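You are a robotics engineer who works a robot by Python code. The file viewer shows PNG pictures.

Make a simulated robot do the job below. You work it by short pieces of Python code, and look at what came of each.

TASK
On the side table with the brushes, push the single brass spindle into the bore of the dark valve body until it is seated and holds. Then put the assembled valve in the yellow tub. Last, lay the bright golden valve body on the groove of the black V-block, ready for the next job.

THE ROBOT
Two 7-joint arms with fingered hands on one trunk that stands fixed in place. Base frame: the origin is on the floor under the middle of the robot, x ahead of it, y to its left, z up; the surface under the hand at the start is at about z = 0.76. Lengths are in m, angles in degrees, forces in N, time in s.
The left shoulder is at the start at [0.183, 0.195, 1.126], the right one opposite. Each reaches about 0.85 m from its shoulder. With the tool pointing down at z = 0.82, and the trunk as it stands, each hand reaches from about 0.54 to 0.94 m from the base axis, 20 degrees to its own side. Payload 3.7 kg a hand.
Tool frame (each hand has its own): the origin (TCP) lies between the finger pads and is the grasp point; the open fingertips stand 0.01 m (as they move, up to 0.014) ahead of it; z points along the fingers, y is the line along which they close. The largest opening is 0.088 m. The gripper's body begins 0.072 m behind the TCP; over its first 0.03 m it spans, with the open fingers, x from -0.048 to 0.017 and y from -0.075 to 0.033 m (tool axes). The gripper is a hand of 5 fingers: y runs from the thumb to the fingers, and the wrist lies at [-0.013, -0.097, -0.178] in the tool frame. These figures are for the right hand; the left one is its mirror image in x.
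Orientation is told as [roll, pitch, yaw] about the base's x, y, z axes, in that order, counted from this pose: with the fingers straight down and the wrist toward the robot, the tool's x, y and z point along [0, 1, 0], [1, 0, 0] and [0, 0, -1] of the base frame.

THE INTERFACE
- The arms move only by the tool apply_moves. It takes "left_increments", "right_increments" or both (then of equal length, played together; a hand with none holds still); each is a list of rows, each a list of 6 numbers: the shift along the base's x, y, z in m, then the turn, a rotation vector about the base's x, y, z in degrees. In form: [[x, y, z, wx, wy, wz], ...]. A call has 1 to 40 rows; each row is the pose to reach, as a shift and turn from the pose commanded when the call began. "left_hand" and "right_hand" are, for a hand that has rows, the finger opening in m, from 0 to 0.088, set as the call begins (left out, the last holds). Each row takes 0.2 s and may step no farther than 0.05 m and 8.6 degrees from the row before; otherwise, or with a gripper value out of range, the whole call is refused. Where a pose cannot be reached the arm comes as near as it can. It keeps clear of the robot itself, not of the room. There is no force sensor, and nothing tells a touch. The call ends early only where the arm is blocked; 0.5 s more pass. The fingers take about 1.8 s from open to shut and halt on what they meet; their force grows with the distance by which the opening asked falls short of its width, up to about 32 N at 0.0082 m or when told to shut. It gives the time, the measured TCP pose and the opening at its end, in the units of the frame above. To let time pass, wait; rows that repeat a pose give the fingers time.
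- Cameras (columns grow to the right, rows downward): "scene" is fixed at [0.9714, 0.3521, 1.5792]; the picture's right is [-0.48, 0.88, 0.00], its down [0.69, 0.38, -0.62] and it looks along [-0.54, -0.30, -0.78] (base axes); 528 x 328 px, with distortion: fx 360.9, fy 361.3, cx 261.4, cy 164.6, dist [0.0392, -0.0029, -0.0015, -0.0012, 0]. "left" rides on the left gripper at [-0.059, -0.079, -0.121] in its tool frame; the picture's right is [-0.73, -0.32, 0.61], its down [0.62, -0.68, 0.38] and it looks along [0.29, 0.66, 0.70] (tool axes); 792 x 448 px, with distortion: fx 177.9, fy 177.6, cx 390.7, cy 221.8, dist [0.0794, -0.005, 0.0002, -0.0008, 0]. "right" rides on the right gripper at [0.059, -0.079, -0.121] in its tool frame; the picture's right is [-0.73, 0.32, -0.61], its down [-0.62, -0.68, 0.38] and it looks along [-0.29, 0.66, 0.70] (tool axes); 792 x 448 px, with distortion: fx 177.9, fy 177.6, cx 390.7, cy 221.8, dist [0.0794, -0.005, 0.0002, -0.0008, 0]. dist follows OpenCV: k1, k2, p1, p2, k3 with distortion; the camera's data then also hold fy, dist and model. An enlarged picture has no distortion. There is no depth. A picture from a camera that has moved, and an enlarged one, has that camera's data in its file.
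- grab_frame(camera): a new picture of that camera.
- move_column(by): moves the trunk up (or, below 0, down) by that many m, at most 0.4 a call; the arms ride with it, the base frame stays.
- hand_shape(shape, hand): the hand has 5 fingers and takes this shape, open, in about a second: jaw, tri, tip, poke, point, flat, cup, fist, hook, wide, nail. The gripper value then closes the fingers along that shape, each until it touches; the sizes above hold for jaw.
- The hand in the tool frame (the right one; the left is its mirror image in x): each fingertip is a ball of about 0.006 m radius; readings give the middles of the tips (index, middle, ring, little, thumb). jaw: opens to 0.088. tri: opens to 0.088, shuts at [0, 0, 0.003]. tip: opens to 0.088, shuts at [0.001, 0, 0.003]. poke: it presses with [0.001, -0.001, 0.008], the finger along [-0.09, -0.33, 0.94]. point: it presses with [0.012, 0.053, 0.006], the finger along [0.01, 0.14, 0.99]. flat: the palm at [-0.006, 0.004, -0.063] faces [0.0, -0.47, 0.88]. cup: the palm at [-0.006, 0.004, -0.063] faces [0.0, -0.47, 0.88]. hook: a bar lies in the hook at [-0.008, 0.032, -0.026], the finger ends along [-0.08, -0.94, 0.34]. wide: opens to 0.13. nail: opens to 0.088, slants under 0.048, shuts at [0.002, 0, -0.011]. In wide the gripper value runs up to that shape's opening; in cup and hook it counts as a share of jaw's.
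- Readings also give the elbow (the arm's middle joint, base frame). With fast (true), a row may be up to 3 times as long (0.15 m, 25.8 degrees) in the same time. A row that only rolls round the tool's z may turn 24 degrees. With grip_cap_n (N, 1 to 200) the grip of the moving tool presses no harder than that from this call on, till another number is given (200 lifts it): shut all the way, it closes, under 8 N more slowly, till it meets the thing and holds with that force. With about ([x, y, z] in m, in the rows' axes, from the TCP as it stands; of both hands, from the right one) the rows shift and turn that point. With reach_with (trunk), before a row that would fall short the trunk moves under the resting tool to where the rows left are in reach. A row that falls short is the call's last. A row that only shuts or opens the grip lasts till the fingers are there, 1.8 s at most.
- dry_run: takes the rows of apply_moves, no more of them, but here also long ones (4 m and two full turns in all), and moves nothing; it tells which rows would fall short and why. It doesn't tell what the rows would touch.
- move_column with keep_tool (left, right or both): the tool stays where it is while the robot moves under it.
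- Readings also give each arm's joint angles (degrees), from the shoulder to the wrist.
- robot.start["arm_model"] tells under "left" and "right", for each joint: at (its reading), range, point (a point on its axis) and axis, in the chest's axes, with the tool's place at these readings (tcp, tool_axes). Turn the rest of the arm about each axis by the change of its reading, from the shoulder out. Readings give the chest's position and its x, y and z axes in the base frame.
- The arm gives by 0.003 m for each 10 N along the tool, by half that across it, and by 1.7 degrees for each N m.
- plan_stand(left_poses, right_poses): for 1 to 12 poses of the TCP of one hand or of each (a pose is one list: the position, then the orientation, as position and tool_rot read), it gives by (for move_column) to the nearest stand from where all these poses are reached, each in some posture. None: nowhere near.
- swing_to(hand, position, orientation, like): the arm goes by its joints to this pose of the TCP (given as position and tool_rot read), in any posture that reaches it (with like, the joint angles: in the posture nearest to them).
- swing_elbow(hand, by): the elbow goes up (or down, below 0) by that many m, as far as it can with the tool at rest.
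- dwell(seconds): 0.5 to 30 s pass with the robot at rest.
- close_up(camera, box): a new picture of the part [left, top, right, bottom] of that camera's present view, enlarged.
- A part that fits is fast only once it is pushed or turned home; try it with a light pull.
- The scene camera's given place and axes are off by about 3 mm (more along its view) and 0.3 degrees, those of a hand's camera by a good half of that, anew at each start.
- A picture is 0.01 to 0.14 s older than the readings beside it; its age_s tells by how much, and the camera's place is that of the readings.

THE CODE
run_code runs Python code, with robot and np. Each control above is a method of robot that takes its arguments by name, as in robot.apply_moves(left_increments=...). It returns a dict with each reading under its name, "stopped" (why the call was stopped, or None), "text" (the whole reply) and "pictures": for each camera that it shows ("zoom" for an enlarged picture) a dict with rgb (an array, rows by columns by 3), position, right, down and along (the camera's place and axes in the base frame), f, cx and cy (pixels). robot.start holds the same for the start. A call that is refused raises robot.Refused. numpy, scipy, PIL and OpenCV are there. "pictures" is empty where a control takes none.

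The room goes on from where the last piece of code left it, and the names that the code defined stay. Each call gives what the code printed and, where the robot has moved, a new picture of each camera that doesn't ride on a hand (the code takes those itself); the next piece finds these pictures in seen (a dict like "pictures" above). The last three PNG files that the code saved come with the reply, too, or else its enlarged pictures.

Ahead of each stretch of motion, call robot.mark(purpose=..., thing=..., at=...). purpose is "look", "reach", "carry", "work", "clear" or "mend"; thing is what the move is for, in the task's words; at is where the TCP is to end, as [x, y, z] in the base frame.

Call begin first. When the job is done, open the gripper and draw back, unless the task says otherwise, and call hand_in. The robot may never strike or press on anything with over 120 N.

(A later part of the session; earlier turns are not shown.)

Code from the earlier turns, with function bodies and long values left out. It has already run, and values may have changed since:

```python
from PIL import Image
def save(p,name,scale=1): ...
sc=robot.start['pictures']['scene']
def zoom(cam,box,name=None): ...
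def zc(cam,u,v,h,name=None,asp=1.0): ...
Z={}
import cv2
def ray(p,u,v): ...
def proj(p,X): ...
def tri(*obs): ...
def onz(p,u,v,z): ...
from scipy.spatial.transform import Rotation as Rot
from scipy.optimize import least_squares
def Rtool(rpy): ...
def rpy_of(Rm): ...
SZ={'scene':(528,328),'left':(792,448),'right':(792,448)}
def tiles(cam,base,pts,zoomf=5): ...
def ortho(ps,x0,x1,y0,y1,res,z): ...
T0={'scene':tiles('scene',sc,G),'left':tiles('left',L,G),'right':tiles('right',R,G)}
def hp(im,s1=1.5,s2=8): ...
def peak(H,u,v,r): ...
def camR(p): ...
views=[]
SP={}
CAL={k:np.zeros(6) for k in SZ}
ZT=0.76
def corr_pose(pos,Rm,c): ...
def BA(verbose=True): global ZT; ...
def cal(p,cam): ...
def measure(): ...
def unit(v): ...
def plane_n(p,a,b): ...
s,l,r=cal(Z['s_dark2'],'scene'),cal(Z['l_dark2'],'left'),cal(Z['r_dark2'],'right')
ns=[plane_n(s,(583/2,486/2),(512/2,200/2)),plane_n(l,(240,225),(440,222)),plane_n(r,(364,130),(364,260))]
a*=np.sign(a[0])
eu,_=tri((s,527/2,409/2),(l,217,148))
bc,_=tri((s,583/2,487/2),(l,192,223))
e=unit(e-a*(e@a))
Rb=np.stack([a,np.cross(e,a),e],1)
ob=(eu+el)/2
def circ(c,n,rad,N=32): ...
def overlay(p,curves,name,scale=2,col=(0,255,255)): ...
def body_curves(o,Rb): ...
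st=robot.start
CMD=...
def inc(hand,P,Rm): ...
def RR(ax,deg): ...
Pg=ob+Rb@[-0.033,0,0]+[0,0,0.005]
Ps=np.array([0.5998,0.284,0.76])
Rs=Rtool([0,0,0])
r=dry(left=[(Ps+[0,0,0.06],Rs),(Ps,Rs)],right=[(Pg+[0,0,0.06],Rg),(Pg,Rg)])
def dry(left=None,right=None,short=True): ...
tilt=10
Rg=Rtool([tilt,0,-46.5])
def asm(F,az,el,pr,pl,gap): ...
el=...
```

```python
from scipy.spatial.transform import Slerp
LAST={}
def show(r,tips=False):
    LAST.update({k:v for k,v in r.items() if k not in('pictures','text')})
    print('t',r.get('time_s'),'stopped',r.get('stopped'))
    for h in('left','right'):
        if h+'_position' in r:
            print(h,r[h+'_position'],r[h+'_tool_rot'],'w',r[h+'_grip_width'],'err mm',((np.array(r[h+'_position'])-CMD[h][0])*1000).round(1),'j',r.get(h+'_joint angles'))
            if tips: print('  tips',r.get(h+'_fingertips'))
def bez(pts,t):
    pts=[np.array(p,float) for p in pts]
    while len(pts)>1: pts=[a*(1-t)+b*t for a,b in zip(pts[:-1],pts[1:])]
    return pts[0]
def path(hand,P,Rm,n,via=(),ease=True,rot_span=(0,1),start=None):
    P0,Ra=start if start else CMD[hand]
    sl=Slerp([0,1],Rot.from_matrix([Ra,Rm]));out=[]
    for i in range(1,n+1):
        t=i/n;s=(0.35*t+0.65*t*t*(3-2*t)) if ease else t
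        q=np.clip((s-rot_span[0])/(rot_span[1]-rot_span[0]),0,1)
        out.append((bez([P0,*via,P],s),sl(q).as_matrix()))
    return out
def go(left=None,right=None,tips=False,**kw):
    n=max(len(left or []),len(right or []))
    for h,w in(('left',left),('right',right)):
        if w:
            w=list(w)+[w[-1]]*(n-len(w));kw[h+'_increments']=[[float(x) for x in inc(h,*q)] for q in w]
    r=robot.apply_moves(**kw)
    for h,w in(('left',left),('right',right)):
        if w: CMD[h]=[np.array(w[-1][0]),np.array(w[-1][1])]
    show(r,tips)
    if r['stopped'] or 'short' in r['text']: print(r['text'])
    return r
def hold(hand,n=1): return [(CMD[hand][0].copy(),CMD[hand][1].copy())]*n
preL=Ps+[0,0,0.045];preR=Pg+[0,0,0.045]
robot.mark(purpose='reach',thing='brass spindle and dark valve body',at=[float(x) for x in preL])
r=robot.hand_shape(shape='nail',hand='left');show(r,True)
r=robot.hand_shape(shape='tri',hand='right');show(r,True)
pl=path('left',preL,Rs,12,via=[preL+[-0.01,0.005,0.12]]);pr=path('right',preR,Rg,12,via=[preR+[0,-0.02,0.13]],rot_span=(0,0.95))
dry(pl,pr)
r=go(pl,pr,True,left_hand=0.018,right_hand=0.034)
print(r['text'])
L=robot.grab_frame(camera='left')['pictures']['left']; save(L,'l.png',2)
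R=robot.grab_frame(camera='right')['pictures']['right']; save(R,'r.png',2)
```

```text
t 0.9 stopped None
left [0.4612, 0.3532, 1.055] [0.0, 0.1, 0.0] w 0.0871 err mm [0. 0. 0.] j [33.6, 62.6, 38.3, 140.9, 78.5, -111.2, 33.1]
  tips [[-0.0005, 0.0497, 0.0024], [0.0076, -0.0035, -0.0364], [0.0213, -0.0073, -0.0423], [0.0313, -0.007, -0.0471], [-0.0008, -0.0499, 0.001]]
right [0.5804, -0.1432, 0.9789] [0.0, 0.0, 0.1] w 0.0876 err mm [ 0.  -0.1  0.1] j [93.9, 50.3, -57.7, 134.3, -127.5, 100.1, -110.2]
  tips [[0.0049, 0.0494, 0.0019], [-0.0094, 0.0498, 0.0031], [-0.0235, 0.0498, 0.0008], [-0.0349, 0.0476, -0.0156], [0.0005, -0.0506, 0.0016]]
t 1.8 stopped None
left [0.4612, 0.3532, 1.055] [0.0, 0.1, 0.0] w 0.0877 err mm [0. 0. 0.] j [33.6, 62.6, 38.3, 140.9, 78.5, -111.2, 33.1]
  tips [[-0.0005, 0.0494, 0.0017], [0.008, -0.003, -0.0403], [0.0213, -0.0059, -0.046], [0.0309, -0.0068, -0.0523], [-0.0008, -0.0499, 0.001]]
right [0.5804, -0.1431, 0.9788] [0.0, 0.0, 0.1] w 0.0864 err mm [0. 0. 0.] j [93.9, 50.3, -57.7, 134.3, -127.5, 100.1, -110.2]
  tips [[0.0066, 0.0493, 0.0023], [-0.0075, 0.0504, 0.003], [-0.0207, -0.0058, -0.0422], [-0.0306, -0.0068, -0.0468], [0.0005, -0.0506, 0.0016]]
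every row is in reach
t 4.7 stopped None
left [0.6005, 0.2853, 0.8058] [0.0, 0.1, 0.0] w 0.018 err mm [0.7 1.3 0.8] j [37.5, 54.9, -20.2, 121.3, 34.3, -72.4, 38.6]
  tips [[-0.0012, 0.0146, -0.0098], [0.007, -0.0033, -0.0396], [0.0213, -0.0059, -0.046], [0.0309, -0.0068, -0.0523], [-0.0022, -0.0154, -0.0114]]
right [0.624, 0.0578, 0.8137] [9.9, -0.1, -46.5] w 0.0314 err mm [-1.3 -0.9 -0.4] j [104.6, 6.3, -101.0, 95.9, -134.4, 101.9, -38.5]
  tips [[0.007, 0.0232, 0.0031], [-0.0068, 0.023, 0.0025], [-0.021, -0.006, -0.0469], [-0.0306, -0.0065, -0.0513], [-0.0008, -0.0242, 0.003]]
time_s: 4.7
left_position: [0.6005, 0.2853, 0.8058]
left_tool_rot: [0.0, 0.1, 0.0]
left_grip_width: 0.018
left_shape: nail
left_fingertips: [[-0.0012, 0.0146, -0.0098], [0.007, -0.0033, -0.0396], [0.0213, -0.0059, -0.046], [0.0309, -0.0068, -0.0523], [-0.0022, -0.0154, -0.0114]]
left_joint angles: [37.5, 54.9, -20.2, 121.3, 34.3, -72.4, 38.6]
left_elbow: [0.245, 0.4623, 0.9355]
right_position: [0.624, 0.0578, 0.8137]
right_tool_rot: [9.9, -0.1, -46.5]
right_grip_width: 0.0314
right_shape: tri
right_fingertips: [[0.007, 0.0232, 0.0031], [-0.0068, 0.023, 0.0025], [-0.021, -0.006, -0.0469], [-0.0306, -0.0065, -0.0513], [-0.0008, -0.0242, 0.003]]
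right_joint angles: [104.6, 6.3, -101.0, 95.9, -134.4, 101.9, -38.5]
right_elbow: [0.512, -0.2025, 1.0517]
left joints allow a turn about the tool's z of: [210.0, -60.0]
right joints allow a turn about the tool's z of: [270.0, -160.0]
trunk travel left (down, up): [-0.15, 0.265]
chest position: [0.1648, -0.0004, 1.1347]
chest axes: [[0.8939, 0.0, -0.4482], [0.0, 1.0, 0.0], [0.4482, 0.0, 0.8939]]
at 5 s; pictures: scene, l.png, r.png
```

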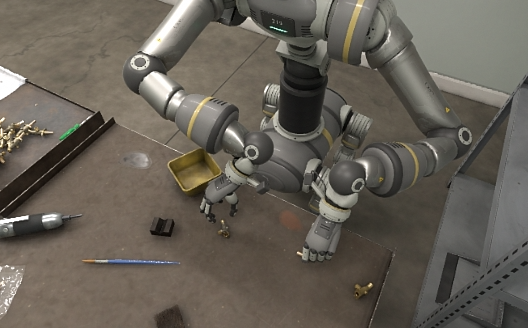

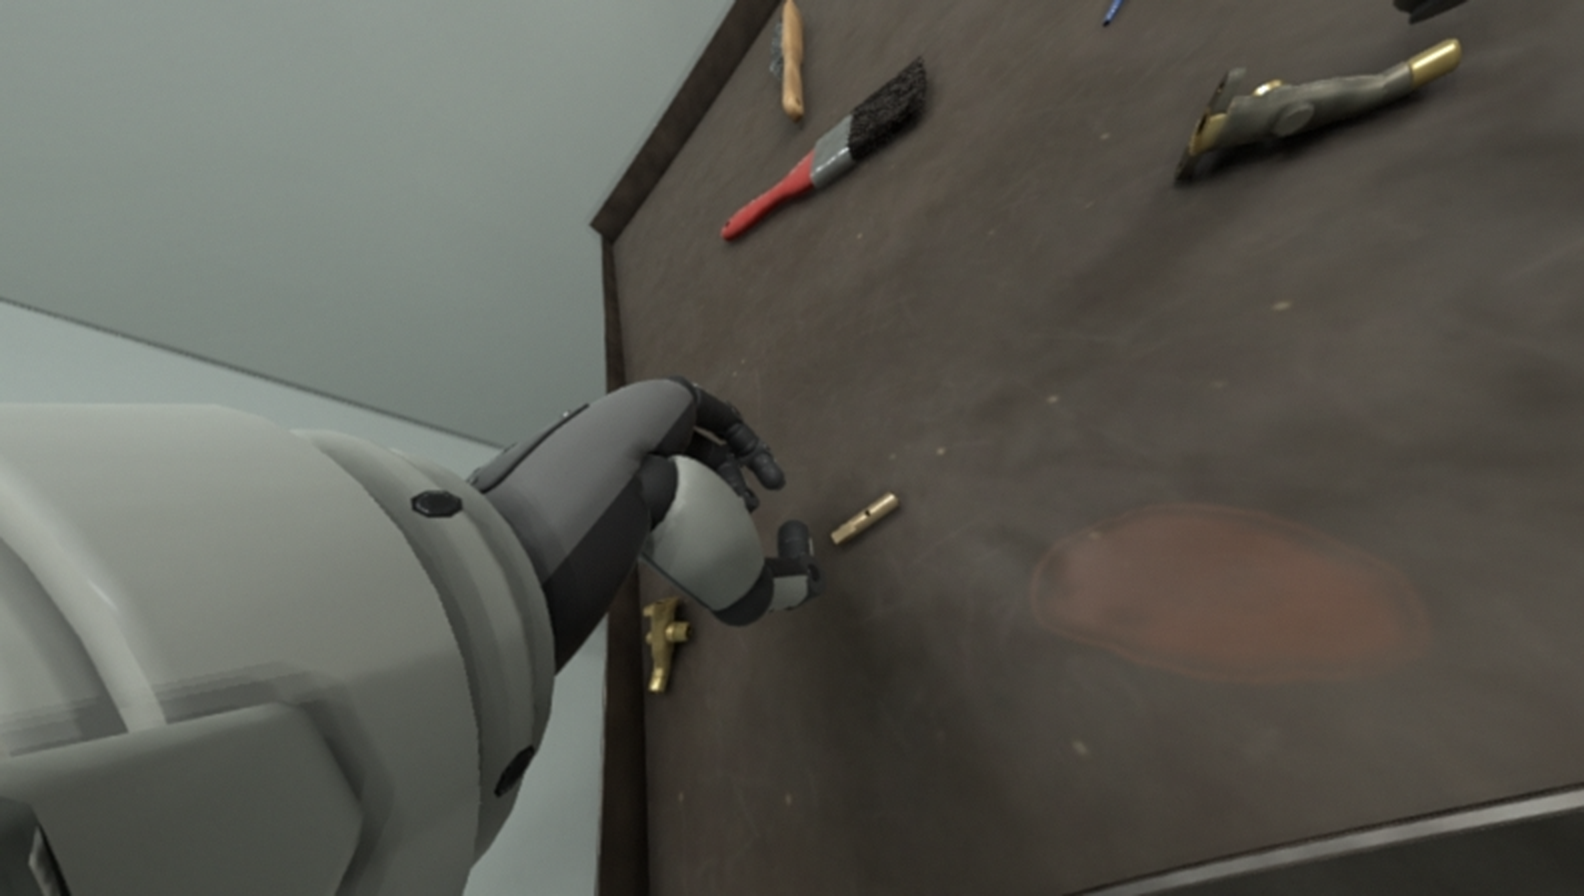

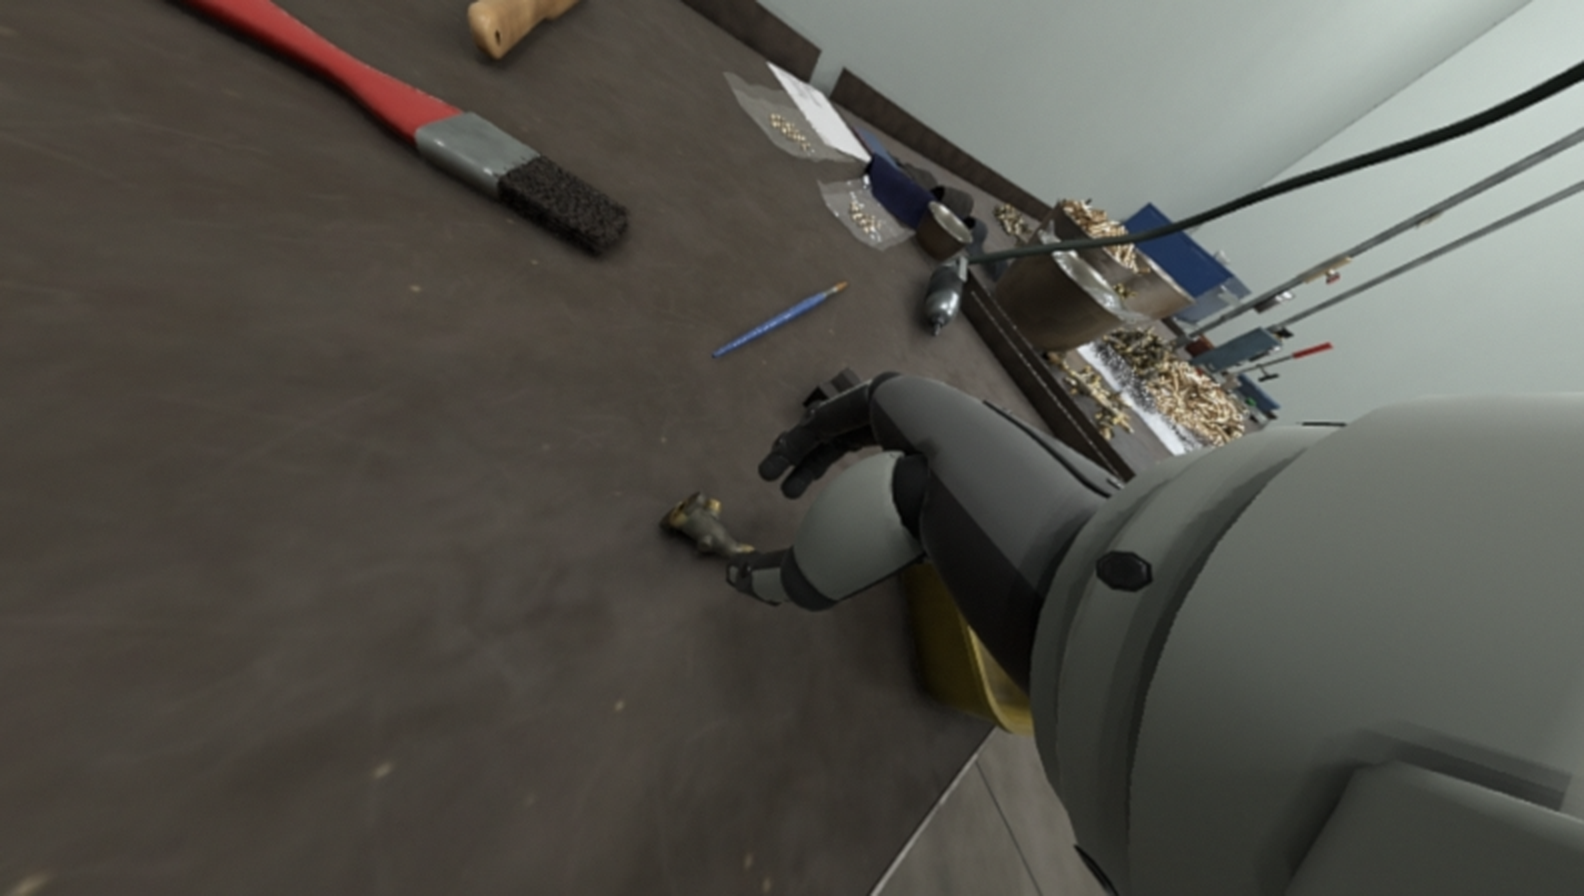

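```python
def add_view(cam,base,maxd=0.45,dbg=None):
    b=cal(base,cam);obs={};W,H=SZ[cam];thumbs=[];p=None
    for n,xy in SP.items():
        X=np.array([*xy,ZT]);d=X-b['position']
        if d@b['along']<0.03 or np.linalg.norm(d)>maxd or -d[2]/np.linalg.norm(d)<0.35: continue
        if d@b['along']/np.linalg.norm(d)<0.42: continue
        u,v=proj(b,X)
        if not(25<u<W-25 and 25<v<H-25): continue
        h=24 if cam!='scene' else 20
        p=zc(cam,u,v,h);q=cal(p,cam)
        im,m,xs,ys=ortho([q],X[0]-0.01,X[0]+0.01,X[1]-0.01,X[1]+0.01,0.0004,ZT)
        Hh=hp(im,2,8);pk=peak(Hh,25,25,8)
        thumbs.append(im)
        if pk is None or pk[2]<3 or not m[15:35,15:35].all() or im.astype(float).mean(2).std()>7: continue
        Y=np.array([xs[0]-0.0004*pk[1],ys[0]-0.0004*pk[0],ZT]);c=camR(q).T@(Y-q['position']);obs[n]=c/np.linalg.norm(c)
        print(n,((Y-X)*1000)[:2].round(2),round(float(pk[2]),1),end='; ')
    print()
    if len(obs)>=3: views.append(dict(cam=cam,pos=np.array(p['position']),R=camR(p),obs=obs))
    print(cam,len(obs))
add_view('left',L);add_view('right',R);BA()
Z['l_pre']=zc('left',410,255,45,'a.png',1.5)
Z['r_pre']=zc('right',368,260,42,'b.png',1.5)
Z['s_pre']=zc('scene',222,215,26,'c.png');save(Z['s_pre'],'c.png',2)
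```

```text
2 [2.93 0.36] 25.3; 7 [ 2.57 -1.23] 16.3; 9 [ 2.54 -0.82] 8.4; 10 [ 1.9  -0.31] 24.6; 11 [ 1.85 -0.65] 20.7; 12 [ 1.84 -1.04] 20.3; 16 [1.05 0.48] 15.0; 17 [1.09 0.93] 15.1; 19 [ 1.9  -0.16] 11.6; 22 [ 2.34 -1.03] 7.2; 
left 10
0 [-1.06 -0.4 ] 15.7; 1 [-1.08 -0.32] 26.6; 5 [-1.29 -0.54] 30.3; 6 [-1.32 -0.58] 16.2; 7 [-1.35 -0.45] 17.6; 9 [-1.34 -0.4 ] 9.4; 12 [-1.5  -0.43] 19.7; 22 [-1.43 -0.44] 6.6; 
right 8
scene [3.9679 0.4258 4.5222] [-0.2354  0.058  -0.3633] sd [1.02 1.15 0.95]
left [-0.1963  1.0369 -2.2636] [ 0.0082 -0.0794 -0.0006] sd [0.75 0.6  0.96]
right [-0.49   -0.1123 -0.0853] [-0.0545 -0.0752  0.1121] sd [0.65 0.49 0.92]
ZT 0.7595498914671299 0.0010500714675059017 rms [0.045 0.029 0.048 0.046 0.026]
at 5 s; pictures: a.png, b.png, c.png
```

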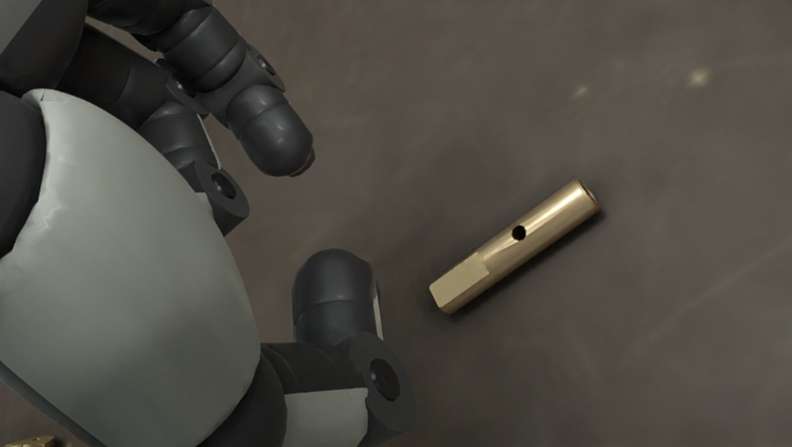

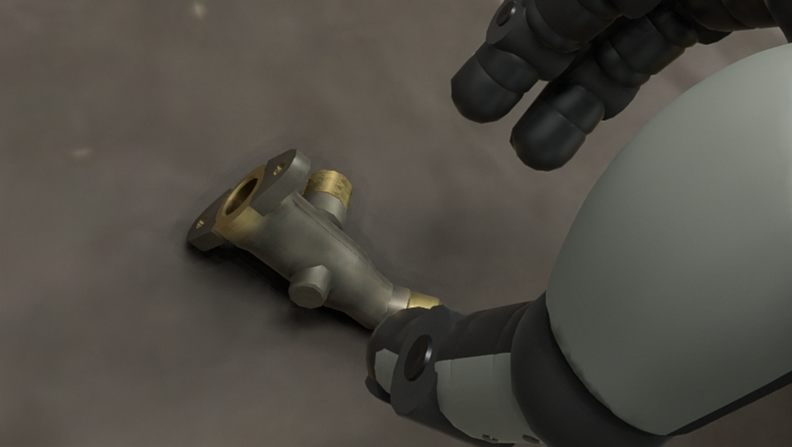

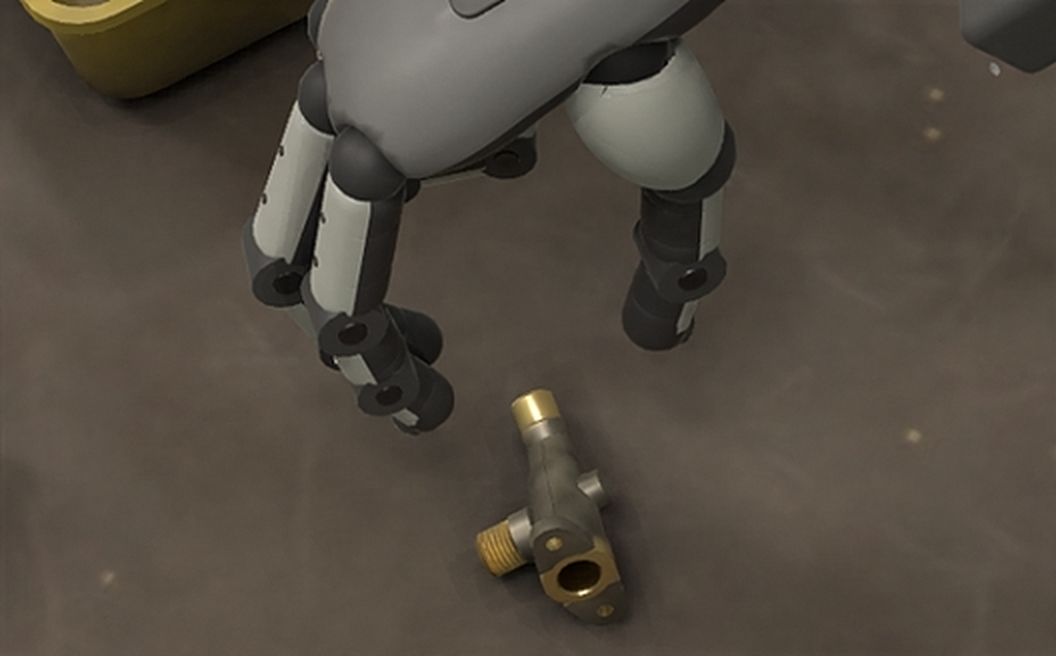

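```python
def pose(h,r=None):
    r=r or LAST;return np.array(r[h+'_position']),Rtool(r[h+'_tool_rot'])
def tipsW(h,r=None):
    r=r or LAST;P,Rm=pose(h,r);return P+np.array(r[h+'_fingertips'])@Rm.T
def ball(p,c,rad=0.006): return circ(c,c-p['position'],rad)
r=robot.close_up(camera='left',box=[365,220,425,295]);show(r,True);Z['l_tips']=r['pictures']['zoom']
Z['r_tips']=zc('right',382,265,40)
q=cal(Z['l_tips'],'left');overlay(q,[ball(q,c) for c in tipsW('left')[[0,4]]],'a.png')
q=cal(Z['r_tips'],'right');overlay(q,[ball(q,c) for c in tipsW('right')[[0,1,4]]],'b.png')
q=cal(Z['s_pre'],'scene');overlay(q,[ball(q,c) for c in tipsW('right')[[0,1,4]]],'c.png',3)
```

```text
t None stopped None
at 5 s; pictures: a.png, b.png, c.png
```

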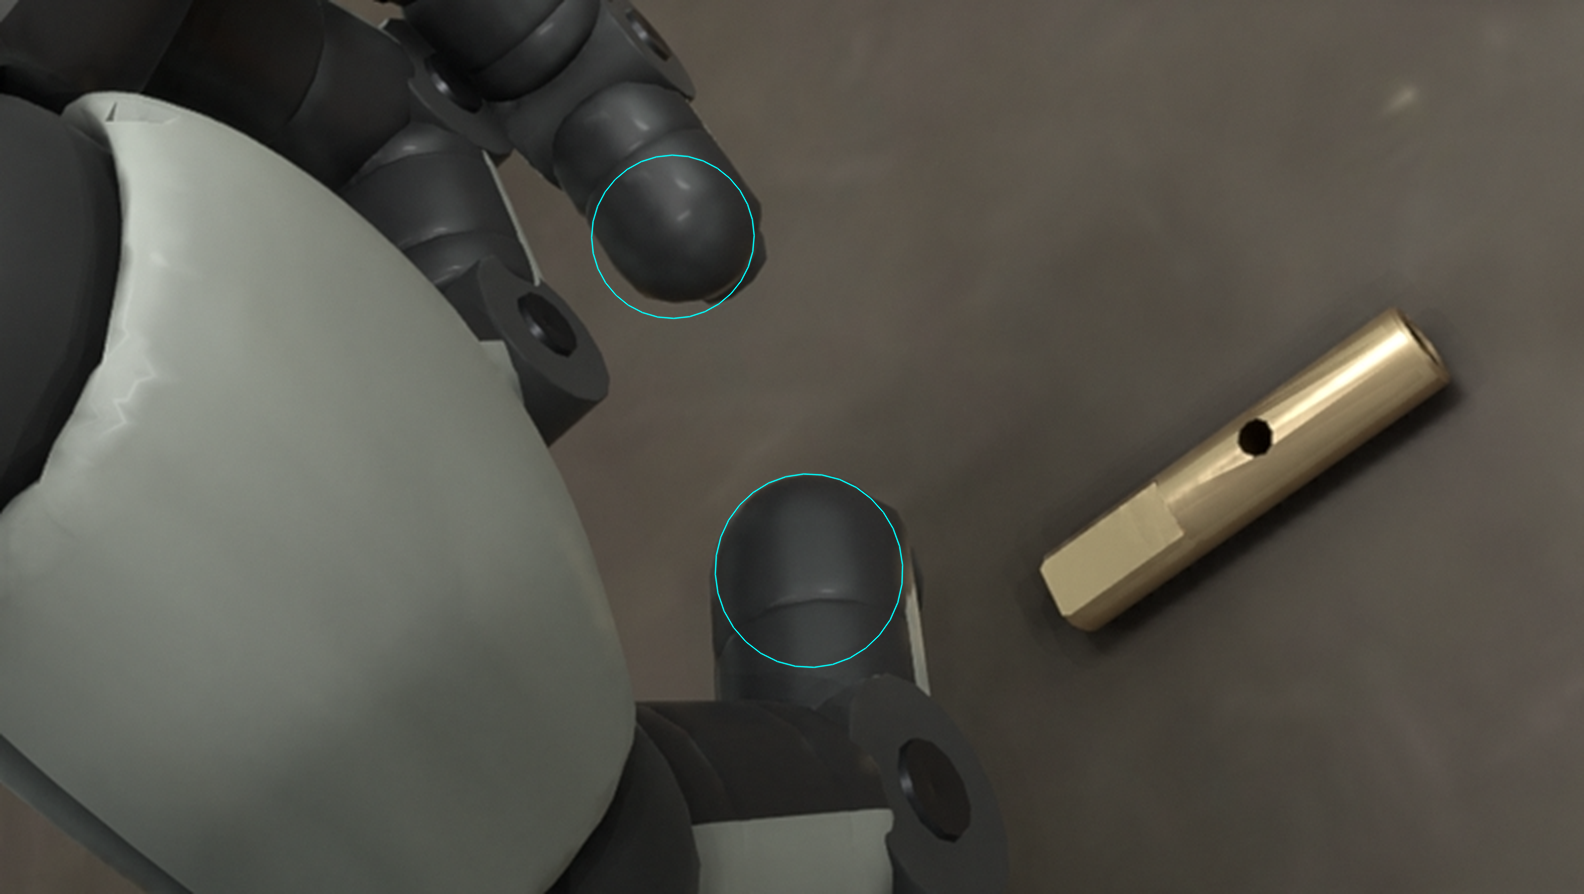

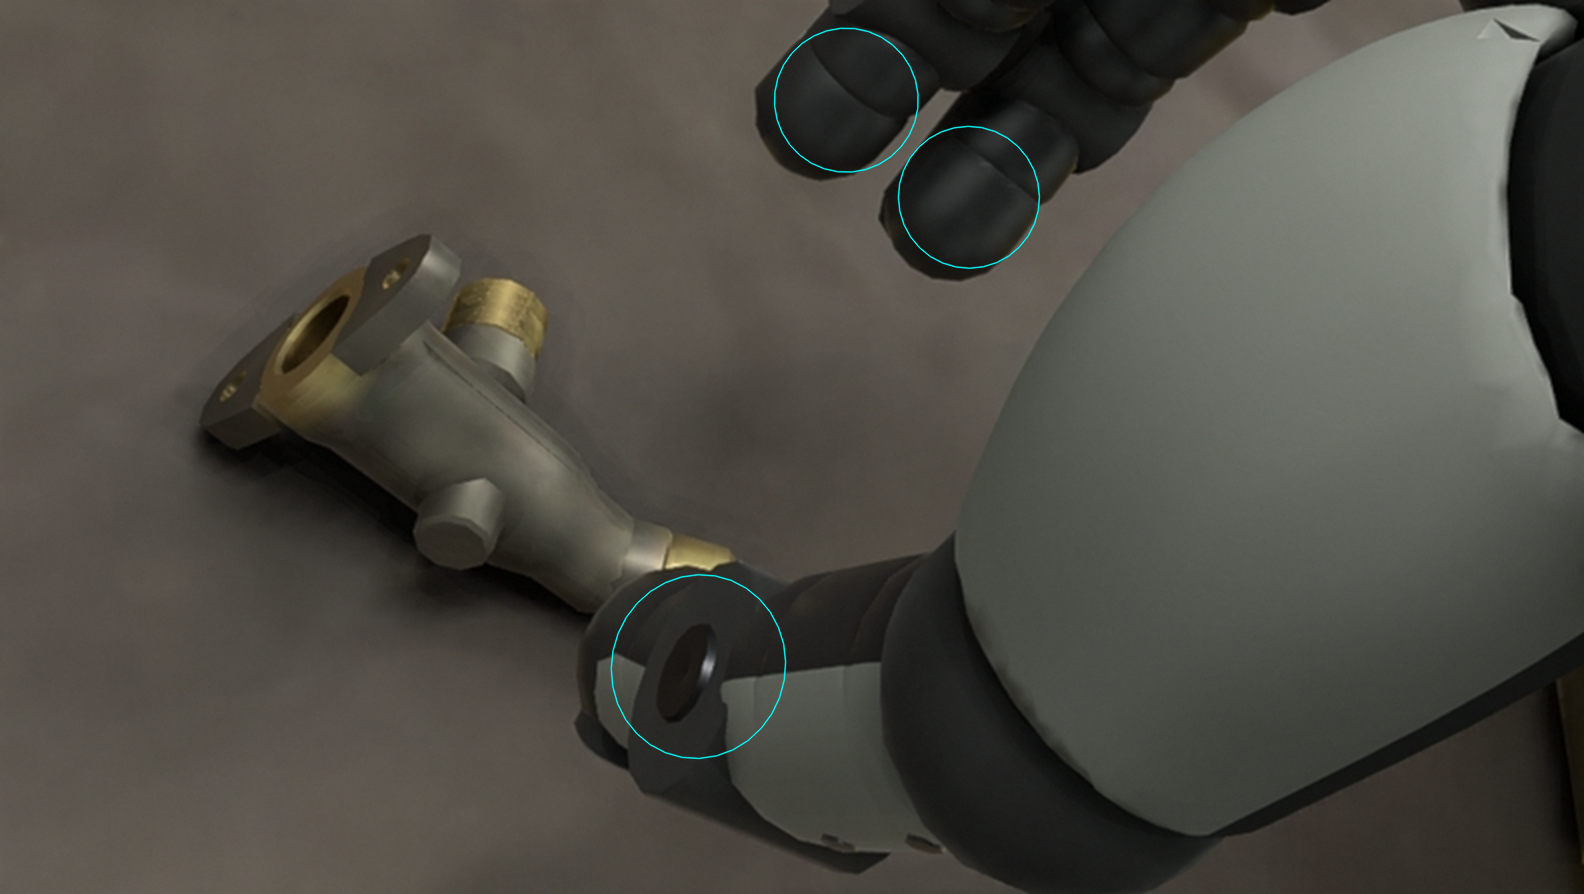

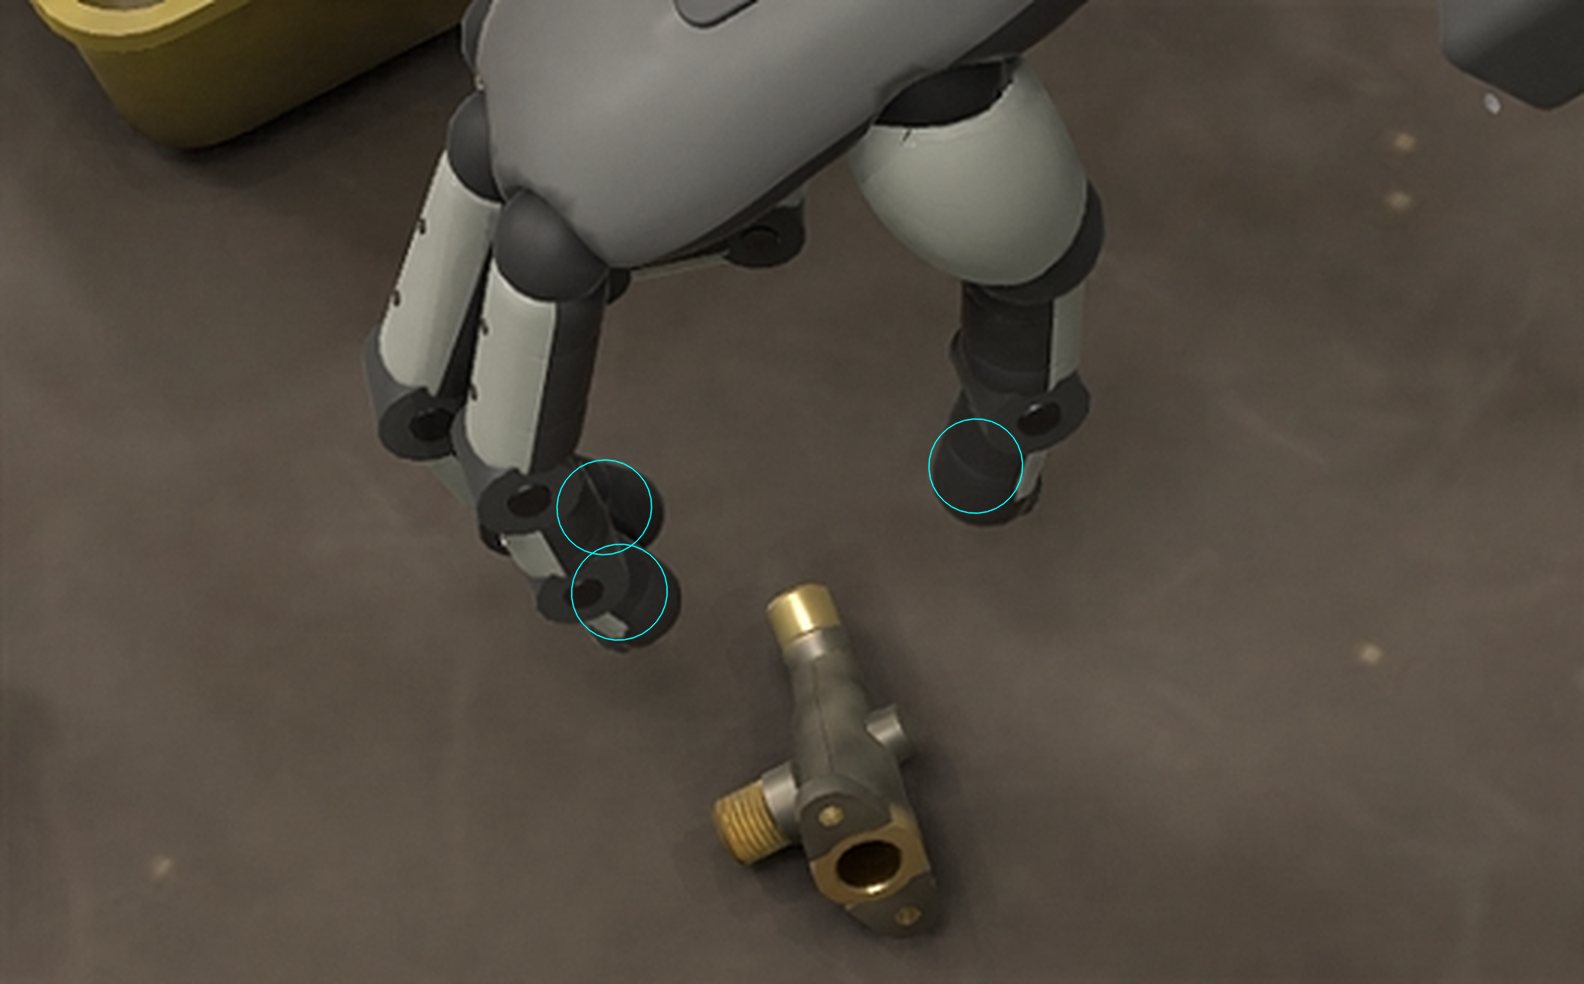

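```python
FIX=[]
def addfix(cam,p,uv,scale,X,sig=0.0008):
    o,d=ray(p,(uv[0]+0.5)/scale-0.5,(uv[1]+0.5)/scale-0.5);FIX.append(dict(cam=cam,pos=o,R=camR(p),d=camR(p).T@d,X=np.array(X),sig=sig))
tl,tr=tipsW('left'),tipsW('right')
addfix('left',Z['l_tips'],(676,220),2,tl[0]);addfix('left',Z['l_tips'],(810,573),2,tl[4])
for uv,i in[((834,103),0),((960,202),1),((678,665),4)]: addfix('right',Z['r_tips'],uv,2,tr[i])
for uv,i in[((631,597),0),((613,511),1),((983,472),4)]: addfix('scene',Z['s_pre'],uv,3,tr[i])
PTS=[]  # free 3D points seen by several cameras: lists of (cam,pos,R,dir)
def BA(verbose=True):
    global ZT
    ids=sorted(SP);cams=['scene','left','right'];nv=len(views)
    def unpack(x): return {k:x[6*i:6*i+6] for i,k in enumerate(cams)},x[18],x[19:19+6*nv].reshape(nv,6),dict(zip(ids,x[19+6*nv:].reshape(-1,2)))
    def f(x,detail=False):
        C,z,E,S=unpack(x);r=[];det=[]
        for v,e in zip(views,E):
            pos,Rm=corr_pose(v['pos'],v['R'],C[v['cam']]+e)
            ns=[n for n in v['obs'] if n in S]
            P=np.array([[*S[n],z] for n in ns]);D=np.array([v['obs'][n] for n in ns])@Rm.T
            Q=pos+D*((z-pos[2])/D[:,2])[:,None]
            rr=(Q-P)[:,:2];r.append(rr.ravel()/0.0001);det.append(np.sqrt((rr**2).mean())*1000)
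            s=(1e-6,1e-6) if v['cam']=='scene' else (0.00012,np.radians(0.03))
            r.append(e/np.repeat(s,3))
        for v in FIX:
            pos,Rm=corr_pose(v['pos'],v['R'],C[v['cam']]);d=Rm@v['d'];w=v['X']-pos;rr=w-d*(w@d);r.append(rr/v['sig']);det.append(np.linalg.norm(rr)*1000)
        for k in cams:
            m=1 if k=='scene' else 0.55
            r.append(C[k]/(m*np.array([0.002,0.002,0.004,*[np.radians(0.25)]*3])))
        r.append([(z-0.76)/0.005])
        return det if detail else np.concatenate(r)
    x0=np.concatenate([*[CAL[k] for k in cams],[ZT],np.concatenate([v.get('e',np.zeros(6)) for v in views]),np.array([SP[n] for n in ids]).ravel()])
    sol=least_squares(f,x0,loss='soft_l1',f_scale=2,x_scale=1e-3)
    C,ZT,E,S=unpack(sol.x);CAL.update(C);SP.update(S)
    for v,e in zip(views,E): v['e']=e
    if verbose:
        cov=np.linalg.inv(sol.jac.T@sol.jac);sd=np.sqrt(np.diag(cov))
        for i,k in enumerate(cams): print(k,CAL[k][:3]*1000,np.degrees(CAL[k][3:]),'sd',(sd[6*i:6*i+3]*1000).round(2))
        print('ZT',ZT,sd[18],'rms',np.round(f(sol.x,True),3))
BA();measure()
q=cal(Z['l_tips'],'left')
for uv in[(1397,309),(1449,381),(1090,631)]: print(onz(q,uv[0]/2,uv[1]/2,ZT+0.00385))
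print('hole',onz(q,1255/2,437/2,ZT+0.0074))
q=cal(Z['r_tips'],'right');s=cal(Z['s_pre'],'scene')
print('eu',*tri((q,394/2,274/2),(s,831/3,816/3)));print('el',*tri((q,234/2,386/2),(s,907/3,915/3)));print('boss',*tri((q,451/2,543/2),(s,905/3,735/3)))
```

```text
scene [ 4.4484 -0.3687  4.4634] [-0.2407  0.0058 -0.4033] sd [0.72 0.73 0.6 ]
left [-0.1661  0.8144 -3.0495] [-0.0308 -0.0837 -0.0361] sd [0.43 0.39 0.47]
right [ 0.2499 -0.166  -0.3746] [-0.0226 -0.1016  0.0668] sd [0.32 0.29 0.46]
ZT 0.7602125015766201 0.0005048459340285285 rms [0.037 0.027 0.043 0.036 0.026 1.243 0.355 0.367 0.329 0.72  1.268 0.904
 0.748]
hole [0.5979 0.2668 0.7661] [0.1398 0.1398]
f1 [0.5951 0.2766 0.7643] [0.1086 0.1086]
f2 [0.6004 0.2766 0.7648] [0.0965 0.0965]
f3 [0.5951 0.2894 0.7646] [0.1147 0.1147]
f4 [0.6004 0.2895 0.7646] [0.0471 0.0471]
round end sil1 [0.5946 0.2518 0.764 ]
sil2 [0.6023 0.252  0.764 ]
flat end sil [0.6023 0.2894 0.764 ]
l round end sil1 [0.6007 0.2515 0.764 ]
sil2 [0.5932 0.2523 0.764 ]
flat end sil [0.5927 0.2892 0.764 ]
boss [0.6264 0.0738 0.7718] [0.1408 0.3896 0.3065]
bore [0.6465 0.0808 0.7743] [0.1405 0.1405]
tip [0.6148 0.0488 0.7665] [0.5991 0.5991]
ear hole up [0.647  0.0763 0.7837] [0.2939 0.2939]
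ear hole low [0.6459 0.0856 0.7634] [0.1775 0.1775]
port end [0.648  0.0587 0.7656] [0.9101 0.5637 0.4535]
c1 [ 0.7124 -0.0406  0.7838] [0.3389 0.3389]
c2 [ 0.6782 -0.0551  0.7834] [0.2823 0.2823]
c3 [ 0.6962 -0.0985  0.784 ] [0.1858 0.1858]
c4 [ 0.7305 -0.0843  0.7837] [0.2503 0.2503]
g1 [ 0.7213 -0.0627  0.7728] [0.2071 0.2071]
g2 [ 0.6876 -0.0767  0.773 ] [0.3344 0.3344]
e1 [ 0.7173 -0.0521  0.7838] [0.2384 0.2384]
e2 [ 0.7256 -0.0727  0.7837] [0.5037 0.5037]
[0.6025 0.2511 0.7641]
[0.5948 0.2509 0.7641]
[0.5948 0.2881 0.7641]
hole [0.5988 0.2661 0.7676]
eu [0.6474 0.0765 0.7849] [0.1414 0.1414]
el [0.6467 0.0859 0.7651] [0.2128 0.2128]
boss [0.6268 0.0733 0.7704] [0.3198 0.3198]
at 5 s; pictures: none, as the robot has not moved
```

```python
for v in views: print(v['cam'],v['e'][:3]*1000,np.degrees(v['e'][3:]))
def cal(p,cam):
    q=dict(p);c=CAL[cam].copy()
    for v in views:
        if v['cam']==cam and np.abs(v['pos']-p['position']).max()<1e-6 and 'e' in v: c=c+v['e'];break
    pos,Rm=corr_pose(np.array(p['position']),camR(p),c)
    q['position']=pos;q['right'],q['down'],q['along']=Rm.T;return q
measure()
q=cal(Z['l_tips'],'left')
for uv in[(1397,309),(1449,381),(1090,631)]: print(onz(q,uv[0]/2,uv[1]/2,ZT+0.00385))
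print('hole',*tri((q,1255/2,437/2),(cal(Z['s_sp'],'scene'),507/2,301/2)))
q=cal(Z['r_tips'],'right');s=cal(Z['s_pre'],'scene')
print('eu',*tri((q,394/2,274/2),(s,831/3,816/3)));print('el',*tri((q,234/2,386/2),(s,907/3,915/3)));print('boss',*tri((q,451/2,543/2),(s,905/3,735/3)))
print(Z['l_tips']['position'],L['position'],pose('left')[0]+pose('left')[1]@[-0.059,-0.079,-0.121])
```

```text
left [-0.0226 -0.7198  0.0764] [ 0.0089 -0.0198 -0.035 ]
right [ 0.0714  0.0714 -0.0635] [-0.0072 -0.0035  0.0095]
scene [ 0. -0.  0.] [-0.  0. -0.]
left [ 0.029   0.5398 -0.0845] [-0.0071  0.017   0.0324]
right [-0.0956 -0.0631  0.0596] [ 0.0042 -0.0049 -0.0054]
hole [0.5983 0.2666 0.767 ] [0.0904 0.0904]
f1 [0.5956 0.2764 0.7653] [0.1237 0.1237]
f2 [0.6009 0.2764 0.7658] [0.1346 0.1346]
f3 [0.5956 0.2892 0.7655] [0.3485 0.3485]
f4 [0.6009 0.2894 0.7655] [0.1857 0.1857]
round end sil1 [0.5946 0.2518 0.764 ]
sil2 [0.6023 0.252  0.764 ]
flat end sil [0.6023 0.2894 0.764 ]
l round end sil1 [0.6016 0.2511 0.764 ]
sil2 [0.5941 0.2519 0.764 ]
flat end sil [0.5936 0.2888 0.764 ]
boss [0.6266 0.0738 0.7724] [0.3029 0.3397 0.1891]
bore [0.6469 0.081  0.7754] [0.321 0.321]
tip [0.615  0.0486 0.7673] [0.1442 0.1442]
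ear hole up [0.6473 0.0765 0.7848] [0.1155 0.1155]
ear hole low [0.6463 0.0858 0.7645] [0.0065 0.0065]
port end [0.6482 0.0587 0.7661] [1.1365 0.8656 0.5537]
c1 [ 0.7123 -0.0406  0.7837] [0.3543 0.3543]
c2 [ 0.6781 -0.0552  0.7834] [0.2938 0.2938]
c3 [ 0.6962 -0.0985  0.7839] [0.2024 0.2024]
c4 [ 0.7305 -0.0844  0.7836] [0.2702 0.2702]
g1 [ 0.7213 -0.0628  0.7728] [0.2236 0.2236]
g2 [ 0.6875 -0.0768  0.7729] [0.3474 0.3474]
e1 [ 0.7173 -0.0521  0.7838] [0.2549 0.2549]
e2 [ 0.7255 -0.0728  0.7836] [0.5224 0.5224]
[0.6019 0.2514 0.7641]
[0.5942 0.2512 0.7641]
[0.5943 0.2884 0.7641]
hole [0.5984 0.2666 0.7671] [0.1281 0.1281]
eu [0.6475 0.0766 0.785 ] [0.1064 0.1064]
el [0.6467 0.086  0.7653] [0.185 0.185]
boss [0.6269 0.0734 0.7706] [0.2863 0.2863]
[0.5224 0.2242 0.9275] [0.5224 0.2242 0.9275] [0.5217 0.2263 0.9269]
at 5 s; pictures: none, as the robot has not moved
```

```python
r=robot.grab_frame(camera='left');print(r['text'],r.keys())
MOUNT={}
for h in('left','right'):
    P,Rm=pose(h,st);p=T0[h][0];MOUNT[h]=(Rm.T@(p['position']-P),Rm.T@camR(p));print(MOUNT[h])
def tool_from_cam(h,p):
    t,Rc=MOUNT[h];Rm=camR(p)@Rc.T;return np.array(p['position'])-Rm@t,Rm
for h,p in(('left',L),('left',r['pictures']['left']),('right',R)):
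    P,Rm=tool_from_cam(h,p);print(h,P,rpy_of(Rm),pose(h)[0],CMD[h][0])
```

```text
taken dict_keys(['stopped', 'text', 'taken', 'pictures'])
(array([-0.0589, -0.0797, -0.1217]), array([[-0.7258,  0.6238,  0.29  ],
       [-0.3224, -0.6809,  0.6577],
       [ 0.6077,  0.3839,  0.6953]]))
(array([ 0.0592, -0.0781, -0.1212]), array([[-0.7262, -0.6231, -0.2904],
       [ 0.3216, -0.6813,  0.6576],
       [-0.6076,  0.3841,  0.6952]]))
left [0.6018 0.2832 0.8057] [0.0106 0.1102 0.0808] [0.6005 0.2853 0.8058] [0.5998 0.284  0.805 ]
left [0.6018 0.2832 0.8057] [0.0106 0.1102 0.0808] [0.6005 0.2853 0.8058] [0.5998 0.284  0.805 ]
right [0.6242 0.0584 0.8135] [ 10.0116  -0.0608 -46.3836] [0.624  0.0578 0.8137] [0.6253 0.0587 0.8141]
at 5 s; pictures: none, as the robot has not moved
```

```python
Sx=np.diag([-1,1,1.])
Rm_avg=Rot.from_matrix([MOUNT['right'][1],Sx@MOUNT['left'][1]@Sx]).mean().as_matrix()
MOUNT={'right':(np.array([0.059,-0.079,-0.121]),Rm_avg),'left':(np.array([-0.059,-0.079,-0.121]),Sx@Rm_avg@Sx)}
STN=[]
def station(h,p,reading,cmd=None,obs=None):
    a=tool_from_cam(h,p);ps=[a,reading]+([cmd] if cmd is not None else [])
    S=dict(cam=h,key=np.array(p['position']),P=np.mean([x[0] for x in ps],0),R=Rot.from_matrix([x[1] for x in ps]).mean().as_matrix(),obs=obs or {},e=np.zeros(6),src=ps)
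    STN.append(S);return S
STN.append(dict(cam='scene',key=np.array(sc['position']),P=np.array(sc['position']),R=camR(sc),obs=views[2]['obs'],e=np.zeros(6)))
station('left',T0['left'][0],pose('left',st),None,views[0]['obs']);station('right',T0['right'][0],pose('right',st),None,views[1]['obs'])
station('left',L,pose('left'),CMD['left'],views[3]['obs']);station('right',R,pose('right'),CMD['right'],views[4]['obs'])
def toolpose(S,e=None): return corr_pose(S['P'],S['R'],S['e'] if e is None else e)
def campose(S,C=None,e=None):
    C=C or CAL
    if S['cam']=='scene': return corr_pose(S['P'],S['R'],C['scene'])
    P,Rm=toolpose(S,e);t,Rc=MOUNT[S['cam']];return corr_pose(P+Rm@t,Rm@Rc,C[S['cam']])
def find(cam,p):
    for i in range(len(STN)-1,-1,-1):
        if STN[i]['cam']==cam and np.abs(STN[i]['key']-p['position']).max()<1e-6: return i
def cal(p,cam):
    q=dict(p);i=find(cam,p)
    if i is None:
        P,Rm=tool_from_cam(cam,p);pos,Rc=campose(dict(cam=cam,P=P,R=Rm,e=np.zeros(6)))
    else: pos,Rc=campose(STN[i])
    q['position']=pos;q['right'],q['down'],q['along']=Rc.T;return q
def cdir(p,uv,scale=1):
    o,d=ray(p,(uv[0]+0.5)/scale-0.5,(uv[1]+0.5)/scale-0.5);return camR(p).T@d
# (viewing station, direction, owner station, point in the owner's tool frame)
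fl,fr=np.array(LAST['left_fingertips']),np.array(LAST['right_fingertips'])
FIX=[(3,cdir(Z['l_tips'],(676,220),2),3,fl[0]),(3,cdir(Z['l_tips'],(810,573),2),3,fl[4])]
FIX+=[(4,cdir(Z['r_tips'],uv,2),4,fr[i]) for uv,i in[((834,103),0),((960,202),1),((678,665),4)]]
FIX+=[(0,cdir(Z['s_pre'],uv,3),4,fr[i]) for uv,i in[((631,597),0),((613,511),1),((983,472),4)]]
PTS=[]
def BA(verbose=True):
    global ZT
    ids=sorted(SP);cams=['scene','left','right'];nv=len(STN)
    def unpack(x): return {k:x[6*i:6*i+6] for i,k in enumerate(cams)},x[18],x[19:19+6*nv].reshape(nv,6),dict(zip(ids,x[19+6*nv:].reshape(-1,2)))
    def f(x,detail=False):
        C,z,E,S=unpack(x);r=[];det=[];cp=[campose(v,C,e) for v,e in zip(STN,E)]
        for v,e,(pos,Rm) in zip(STN,E,cp):
            ns=[n for n in v['obs'] if n in S]
            if ns:
                P=np.array([[*S[n],z] for n in ns]);D=np.array([v['obs'][n] for n in ns])@Rm.T
                rr=(pos+D*((z-pos[2])/D[:,2])[:,None]-P)[:,:2];r.append(rr.ravel()/0.00008);det.append(np.sqrt((rr**2).mean())*1000)
            r.append(e/np.repeat((0.0005,np.radians(0.06)),3))
        for i,d,j,X in FIX:
            pos,Rm=cp[i];P,Rt=toolpose(STN[j],E[j]);d=Rm@d;w=P+Rt@X-pos;rr=w-d*(w@d);r.append(rr/0.0007);det.append(np.linalg.norm(rr)*1000)
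        for ob_ in PTS:
            A=np.zeros((3,3));b=np.zeros(3);rs=[]
            for i,d in ob_:
                pos,Rm=cp[i];d=Rm@d;M=np.eye(3)-np.outer(d,d);A+=M;b+=M@pos;rs.append((pos,M))
            X=np.linalg.solve(A,b);rr=np.concatenate([M@(X-o) for o,M in rs]);r.append(rr/0.00012);det.append(np.linalg.norm(rr)*1000)
        for k in cams:
            m=1 if k=='scene' else 0.55
            r.append(C[k]/(m*np.array([0.002,0.002,0.004,*[np.radians(0.25)]*3])))
        r.append([(z-0.76)/0.005])
        return det if detail else np.concatenate(r)
    x0=np.concatenate([*[CAL[k] for k in cams],[ZT],np.concatenate([v['e'] for v in STN]),np.array([SP[n] for n in ids]).ravel()])
    sol=least_squares(f,x0,loss='soft_l1',f_scale=2.5,x_scale=1e-3)
    C,ZT,E,S=unpack(sol.x);CAL.update(C);SP.update(S)
    for v,e in zip(STN,E): v['e']=e
    if verbose:
        cov=np.linalg.inv(sol.jac.T@sol.jac);sd=np.sqrt(np.diag(cov))
        for i,k in enumerate(cams): print(k,CAL[k][:3]*1000,np.degrees(CAL[k][3:]),'sd',(sd[6*i:6*i+3]*1000).round(2))
        print('ZT',ZT,sd[18],'rms',np.round(f(sol.x,True),2))
        for v in STN[1:][-4:]:
            P,Rm=toolpose(v);print(v['cam'],P,rpy_of(Rm).round(2),'cam/read/cmd minus true',[((x[0]-P)*1000).round(1) for x in v['src']])
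BA()
q=cal(Z['l_tips'],'left')
for uv in[(1397,309),(1449,381),(1090,631)]: print(onz(q,uv[0]/2,uv[1]/2,ZT+0.00385))
print('hole',*tri((q,1255/2,437/2),(cal(Z['s_sp'],'scene'),507/2,301/2)))
q=cal(Z['r_tips'],'right');s=cal(Z['s_pre'],'scene')
print('eu',*tri((q,394/2,274/2),(s,831/3,816/3)));print('el',*tri((q,234/2,386/2),(s,907/3,915/3)))
measure()
```

```text
scene [3.5406 0.7037 5.5548] [-0.2534  0.0149 -0.3499] sd [0.8  0.71 1.13]
left [ 0.2757 -0.4387 -1.8055] [-0.0214 -0.0236  0.0053] sd [0.44 0.41 0.67]
right [ 0.1635 -0.7755  1.4324] [-0.0485 -0.0991  0.0775] sd [0.3  0.37 0.53]
ZT 0.7591620699365614 0.0006822464435149525 rms [0.03 0.02 0.03 0.02 0.01 0.82 0.51 0.36 0.52 0.44 0.5  0.2  0.26]
left [0.4612 0.3533 1.0556] [0.01 0.09 0.  ] cam/read/cmd minus true [array([-0.7, -0. ,  0.1]), array([ 0. , -0.1, -0.6])]
right [ 0.5806 -0.1433  0.9789] [0.03 0.01 0.05] cam/read/cmd minus true [array([0.7, 0.4, 0.1]), array([-0.2,  0.2, -0.1])]
left [0.6003 0.284  0.8057] [0.01 0.09 0.01] cam/read/cmd minus true [array([ 0.8, -0.7,  0.6]), array([0.2, 1.3, 0.1]), array([-0.5,  0. , -0.7])]
right [0.6249 0.0584 0.8137] [  9.96  -0.06 -46.45] cam/read/cmd minus true [array([-0. , -0.6,  0. ]), array([-0.9, -0.6, -0. ]), array([0.4, 0.3, 0.3])]
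[0.6029 0.2509 0.763 ]
[0.5953 0.2507 0.763 ]
[0.5954 0.2878 0.763 ]
hole [0.5995 0.2661 0.7661] [0.09 0.09]
eu [0.6484 0.0762 0.7841] [0.109 0.109]
el [0.6477 0.0855 0.7643] [0.1895 0.1895]
hole [0.5994 0.266  0.766 ] [0.0934 0.0934]
f1 [0.5967 0.2759 0.7643] [0.1251 0.1251]
f2 [0.602  0.2758 0.7648] [0.1363 0.1363]
f3 [0.5967 0.2886 0.7645] [0.3481 0.3481]
f4 [0.602  0.2888 0.7645] [0.1857 0.1857]
round end sil1 [0.5957 0.2512 0.763 ]
sil2 [0.6034 0.2514 0.763 ]
flat end sil [0.6034 0.2888 0.763 ]
l round end sil1 [0.6028 0.2505 0.763 ]
sil2 [0.5953 0.2513 0.763 ]
flat end sil [0.5948 0.2882 0.763 ]
boss [0.6275 0.0733 0.7714] [0.3205 0.3551 0.1903]
bore [0.6478 0.0805 0.7744] [0.3327 0.3327]
tip [0.6159 0.0481 0.7662] [0.1329 0.1329]
ear hole up [0.6482 0.076  0.7838] [0.1034 0.1034]
ear hole low [0.6472 0.0853 0.7635] [0.0182 0.0182]
port end [0.6491 0.0581 0.7651] [1.1597 0.8783 0.5712]
c1 [ 0.7131 -0.0412  0.7826] [0.3745 0.3745]
c2 [ 0.6789 -0.0557  0.7823] [0.3193 0.3193]
c3 [ 0.6969 -0.099   0.7829] [0.2187 0.2187]
c4 [ 0.7312 -0.0849  0.7825] [0.2798 0.2798]
g1 [ 0.722  -0.0633  0.7717] [0.2345 0.2345]
g2 [ 0.6882 -0.0773  0.7718] [0.3641 0.3641]
e1 [ 0.718  -0.0526  0.7827] [0.2729 0.2729]
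e2 [ 0.7262 -0.0733  0.7826] [0.5352 0.5352]
at 5 s; pictures: none, as the robot has not moved
```

```python
ob=np.array([0.6480,0.0808,0.7741])
M=ob+Rb@[-0.036,0,0];M[2]=ZT+0.0072
Pg=M-Rg[:,2]*0.003+[0.0004,0.0003,0.0003]
Ps=np.array([0.5991,0.2840,0.7524])
print(Pg,Ps)
robot.mark(purpose='reach',thing='brass spindle and dark valve body',at=[float(x) for x in Ps])
pl=path('left',Ps,Rs,7,via=[Ps+[0,0,0.012]]);pr=path('right',Pg,Rg,7,via=[Pg+[0,0,0.015]])
r=go(pl,pr,True)
def look(h,X,half,name=None,asp=1.5,scale=None):
    base=robot.grab_frame(camera=h)['pictures'][h];u,v=proj(cal(base,h),X)
    p=zc(h,u,v,half,None,asp)
    if name: save(p,name,scale or 2)
    return p
Z['l1']=look('left',[0.599,0.275,0.763],32,'a.png');Z['r1']=look('right',ob+Rb@[-0.025,0,0],36,'b.png');Z['s1']=look('scene',ob+Rb@[-0.025,0,0],16,'c.png')
```

```text
[0.6229 0.0569 0.7696] [0.5991 0.284  0.7524]
t 6.6 stopped None
left [0.6007, 0.2848, 0.7542] [0.0, -0.2, 0.0] w 0.0192 err mm [1.6 0.8 1.8] j [33.7, 52.1, -22.3, 116.2, 29.0, -65.5, 37.8]
  tips [[-0.0026, 0.0148, -0.0113], [0.007, -0.0033, -0.0396], [0.0213, -0.0059, -0.046], [0.0309, -0.0068, -0.0523], [-0.0024, -0.0153, -0.012]]
right [0.6222, 0.0557, 0.7723] [9.9, -0.1, -46.5] w 0.0322 err mm [-0.7 -1.2  2.7] j [101.0, 5.7, -104.4, 92.6, -137.7, 98.2, -37.3]
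  tips [[0.007, 0.0232, 0.0031], [-0.0068, 0.023, 0.0025], [-0.021, -0.006, -0.0469], [-0.0306, -0.0065, -0.0513], [-0.0008, -0.0242, 0.003]]
at 7 s; pictures: scene, a.png, b.png, c.png
```

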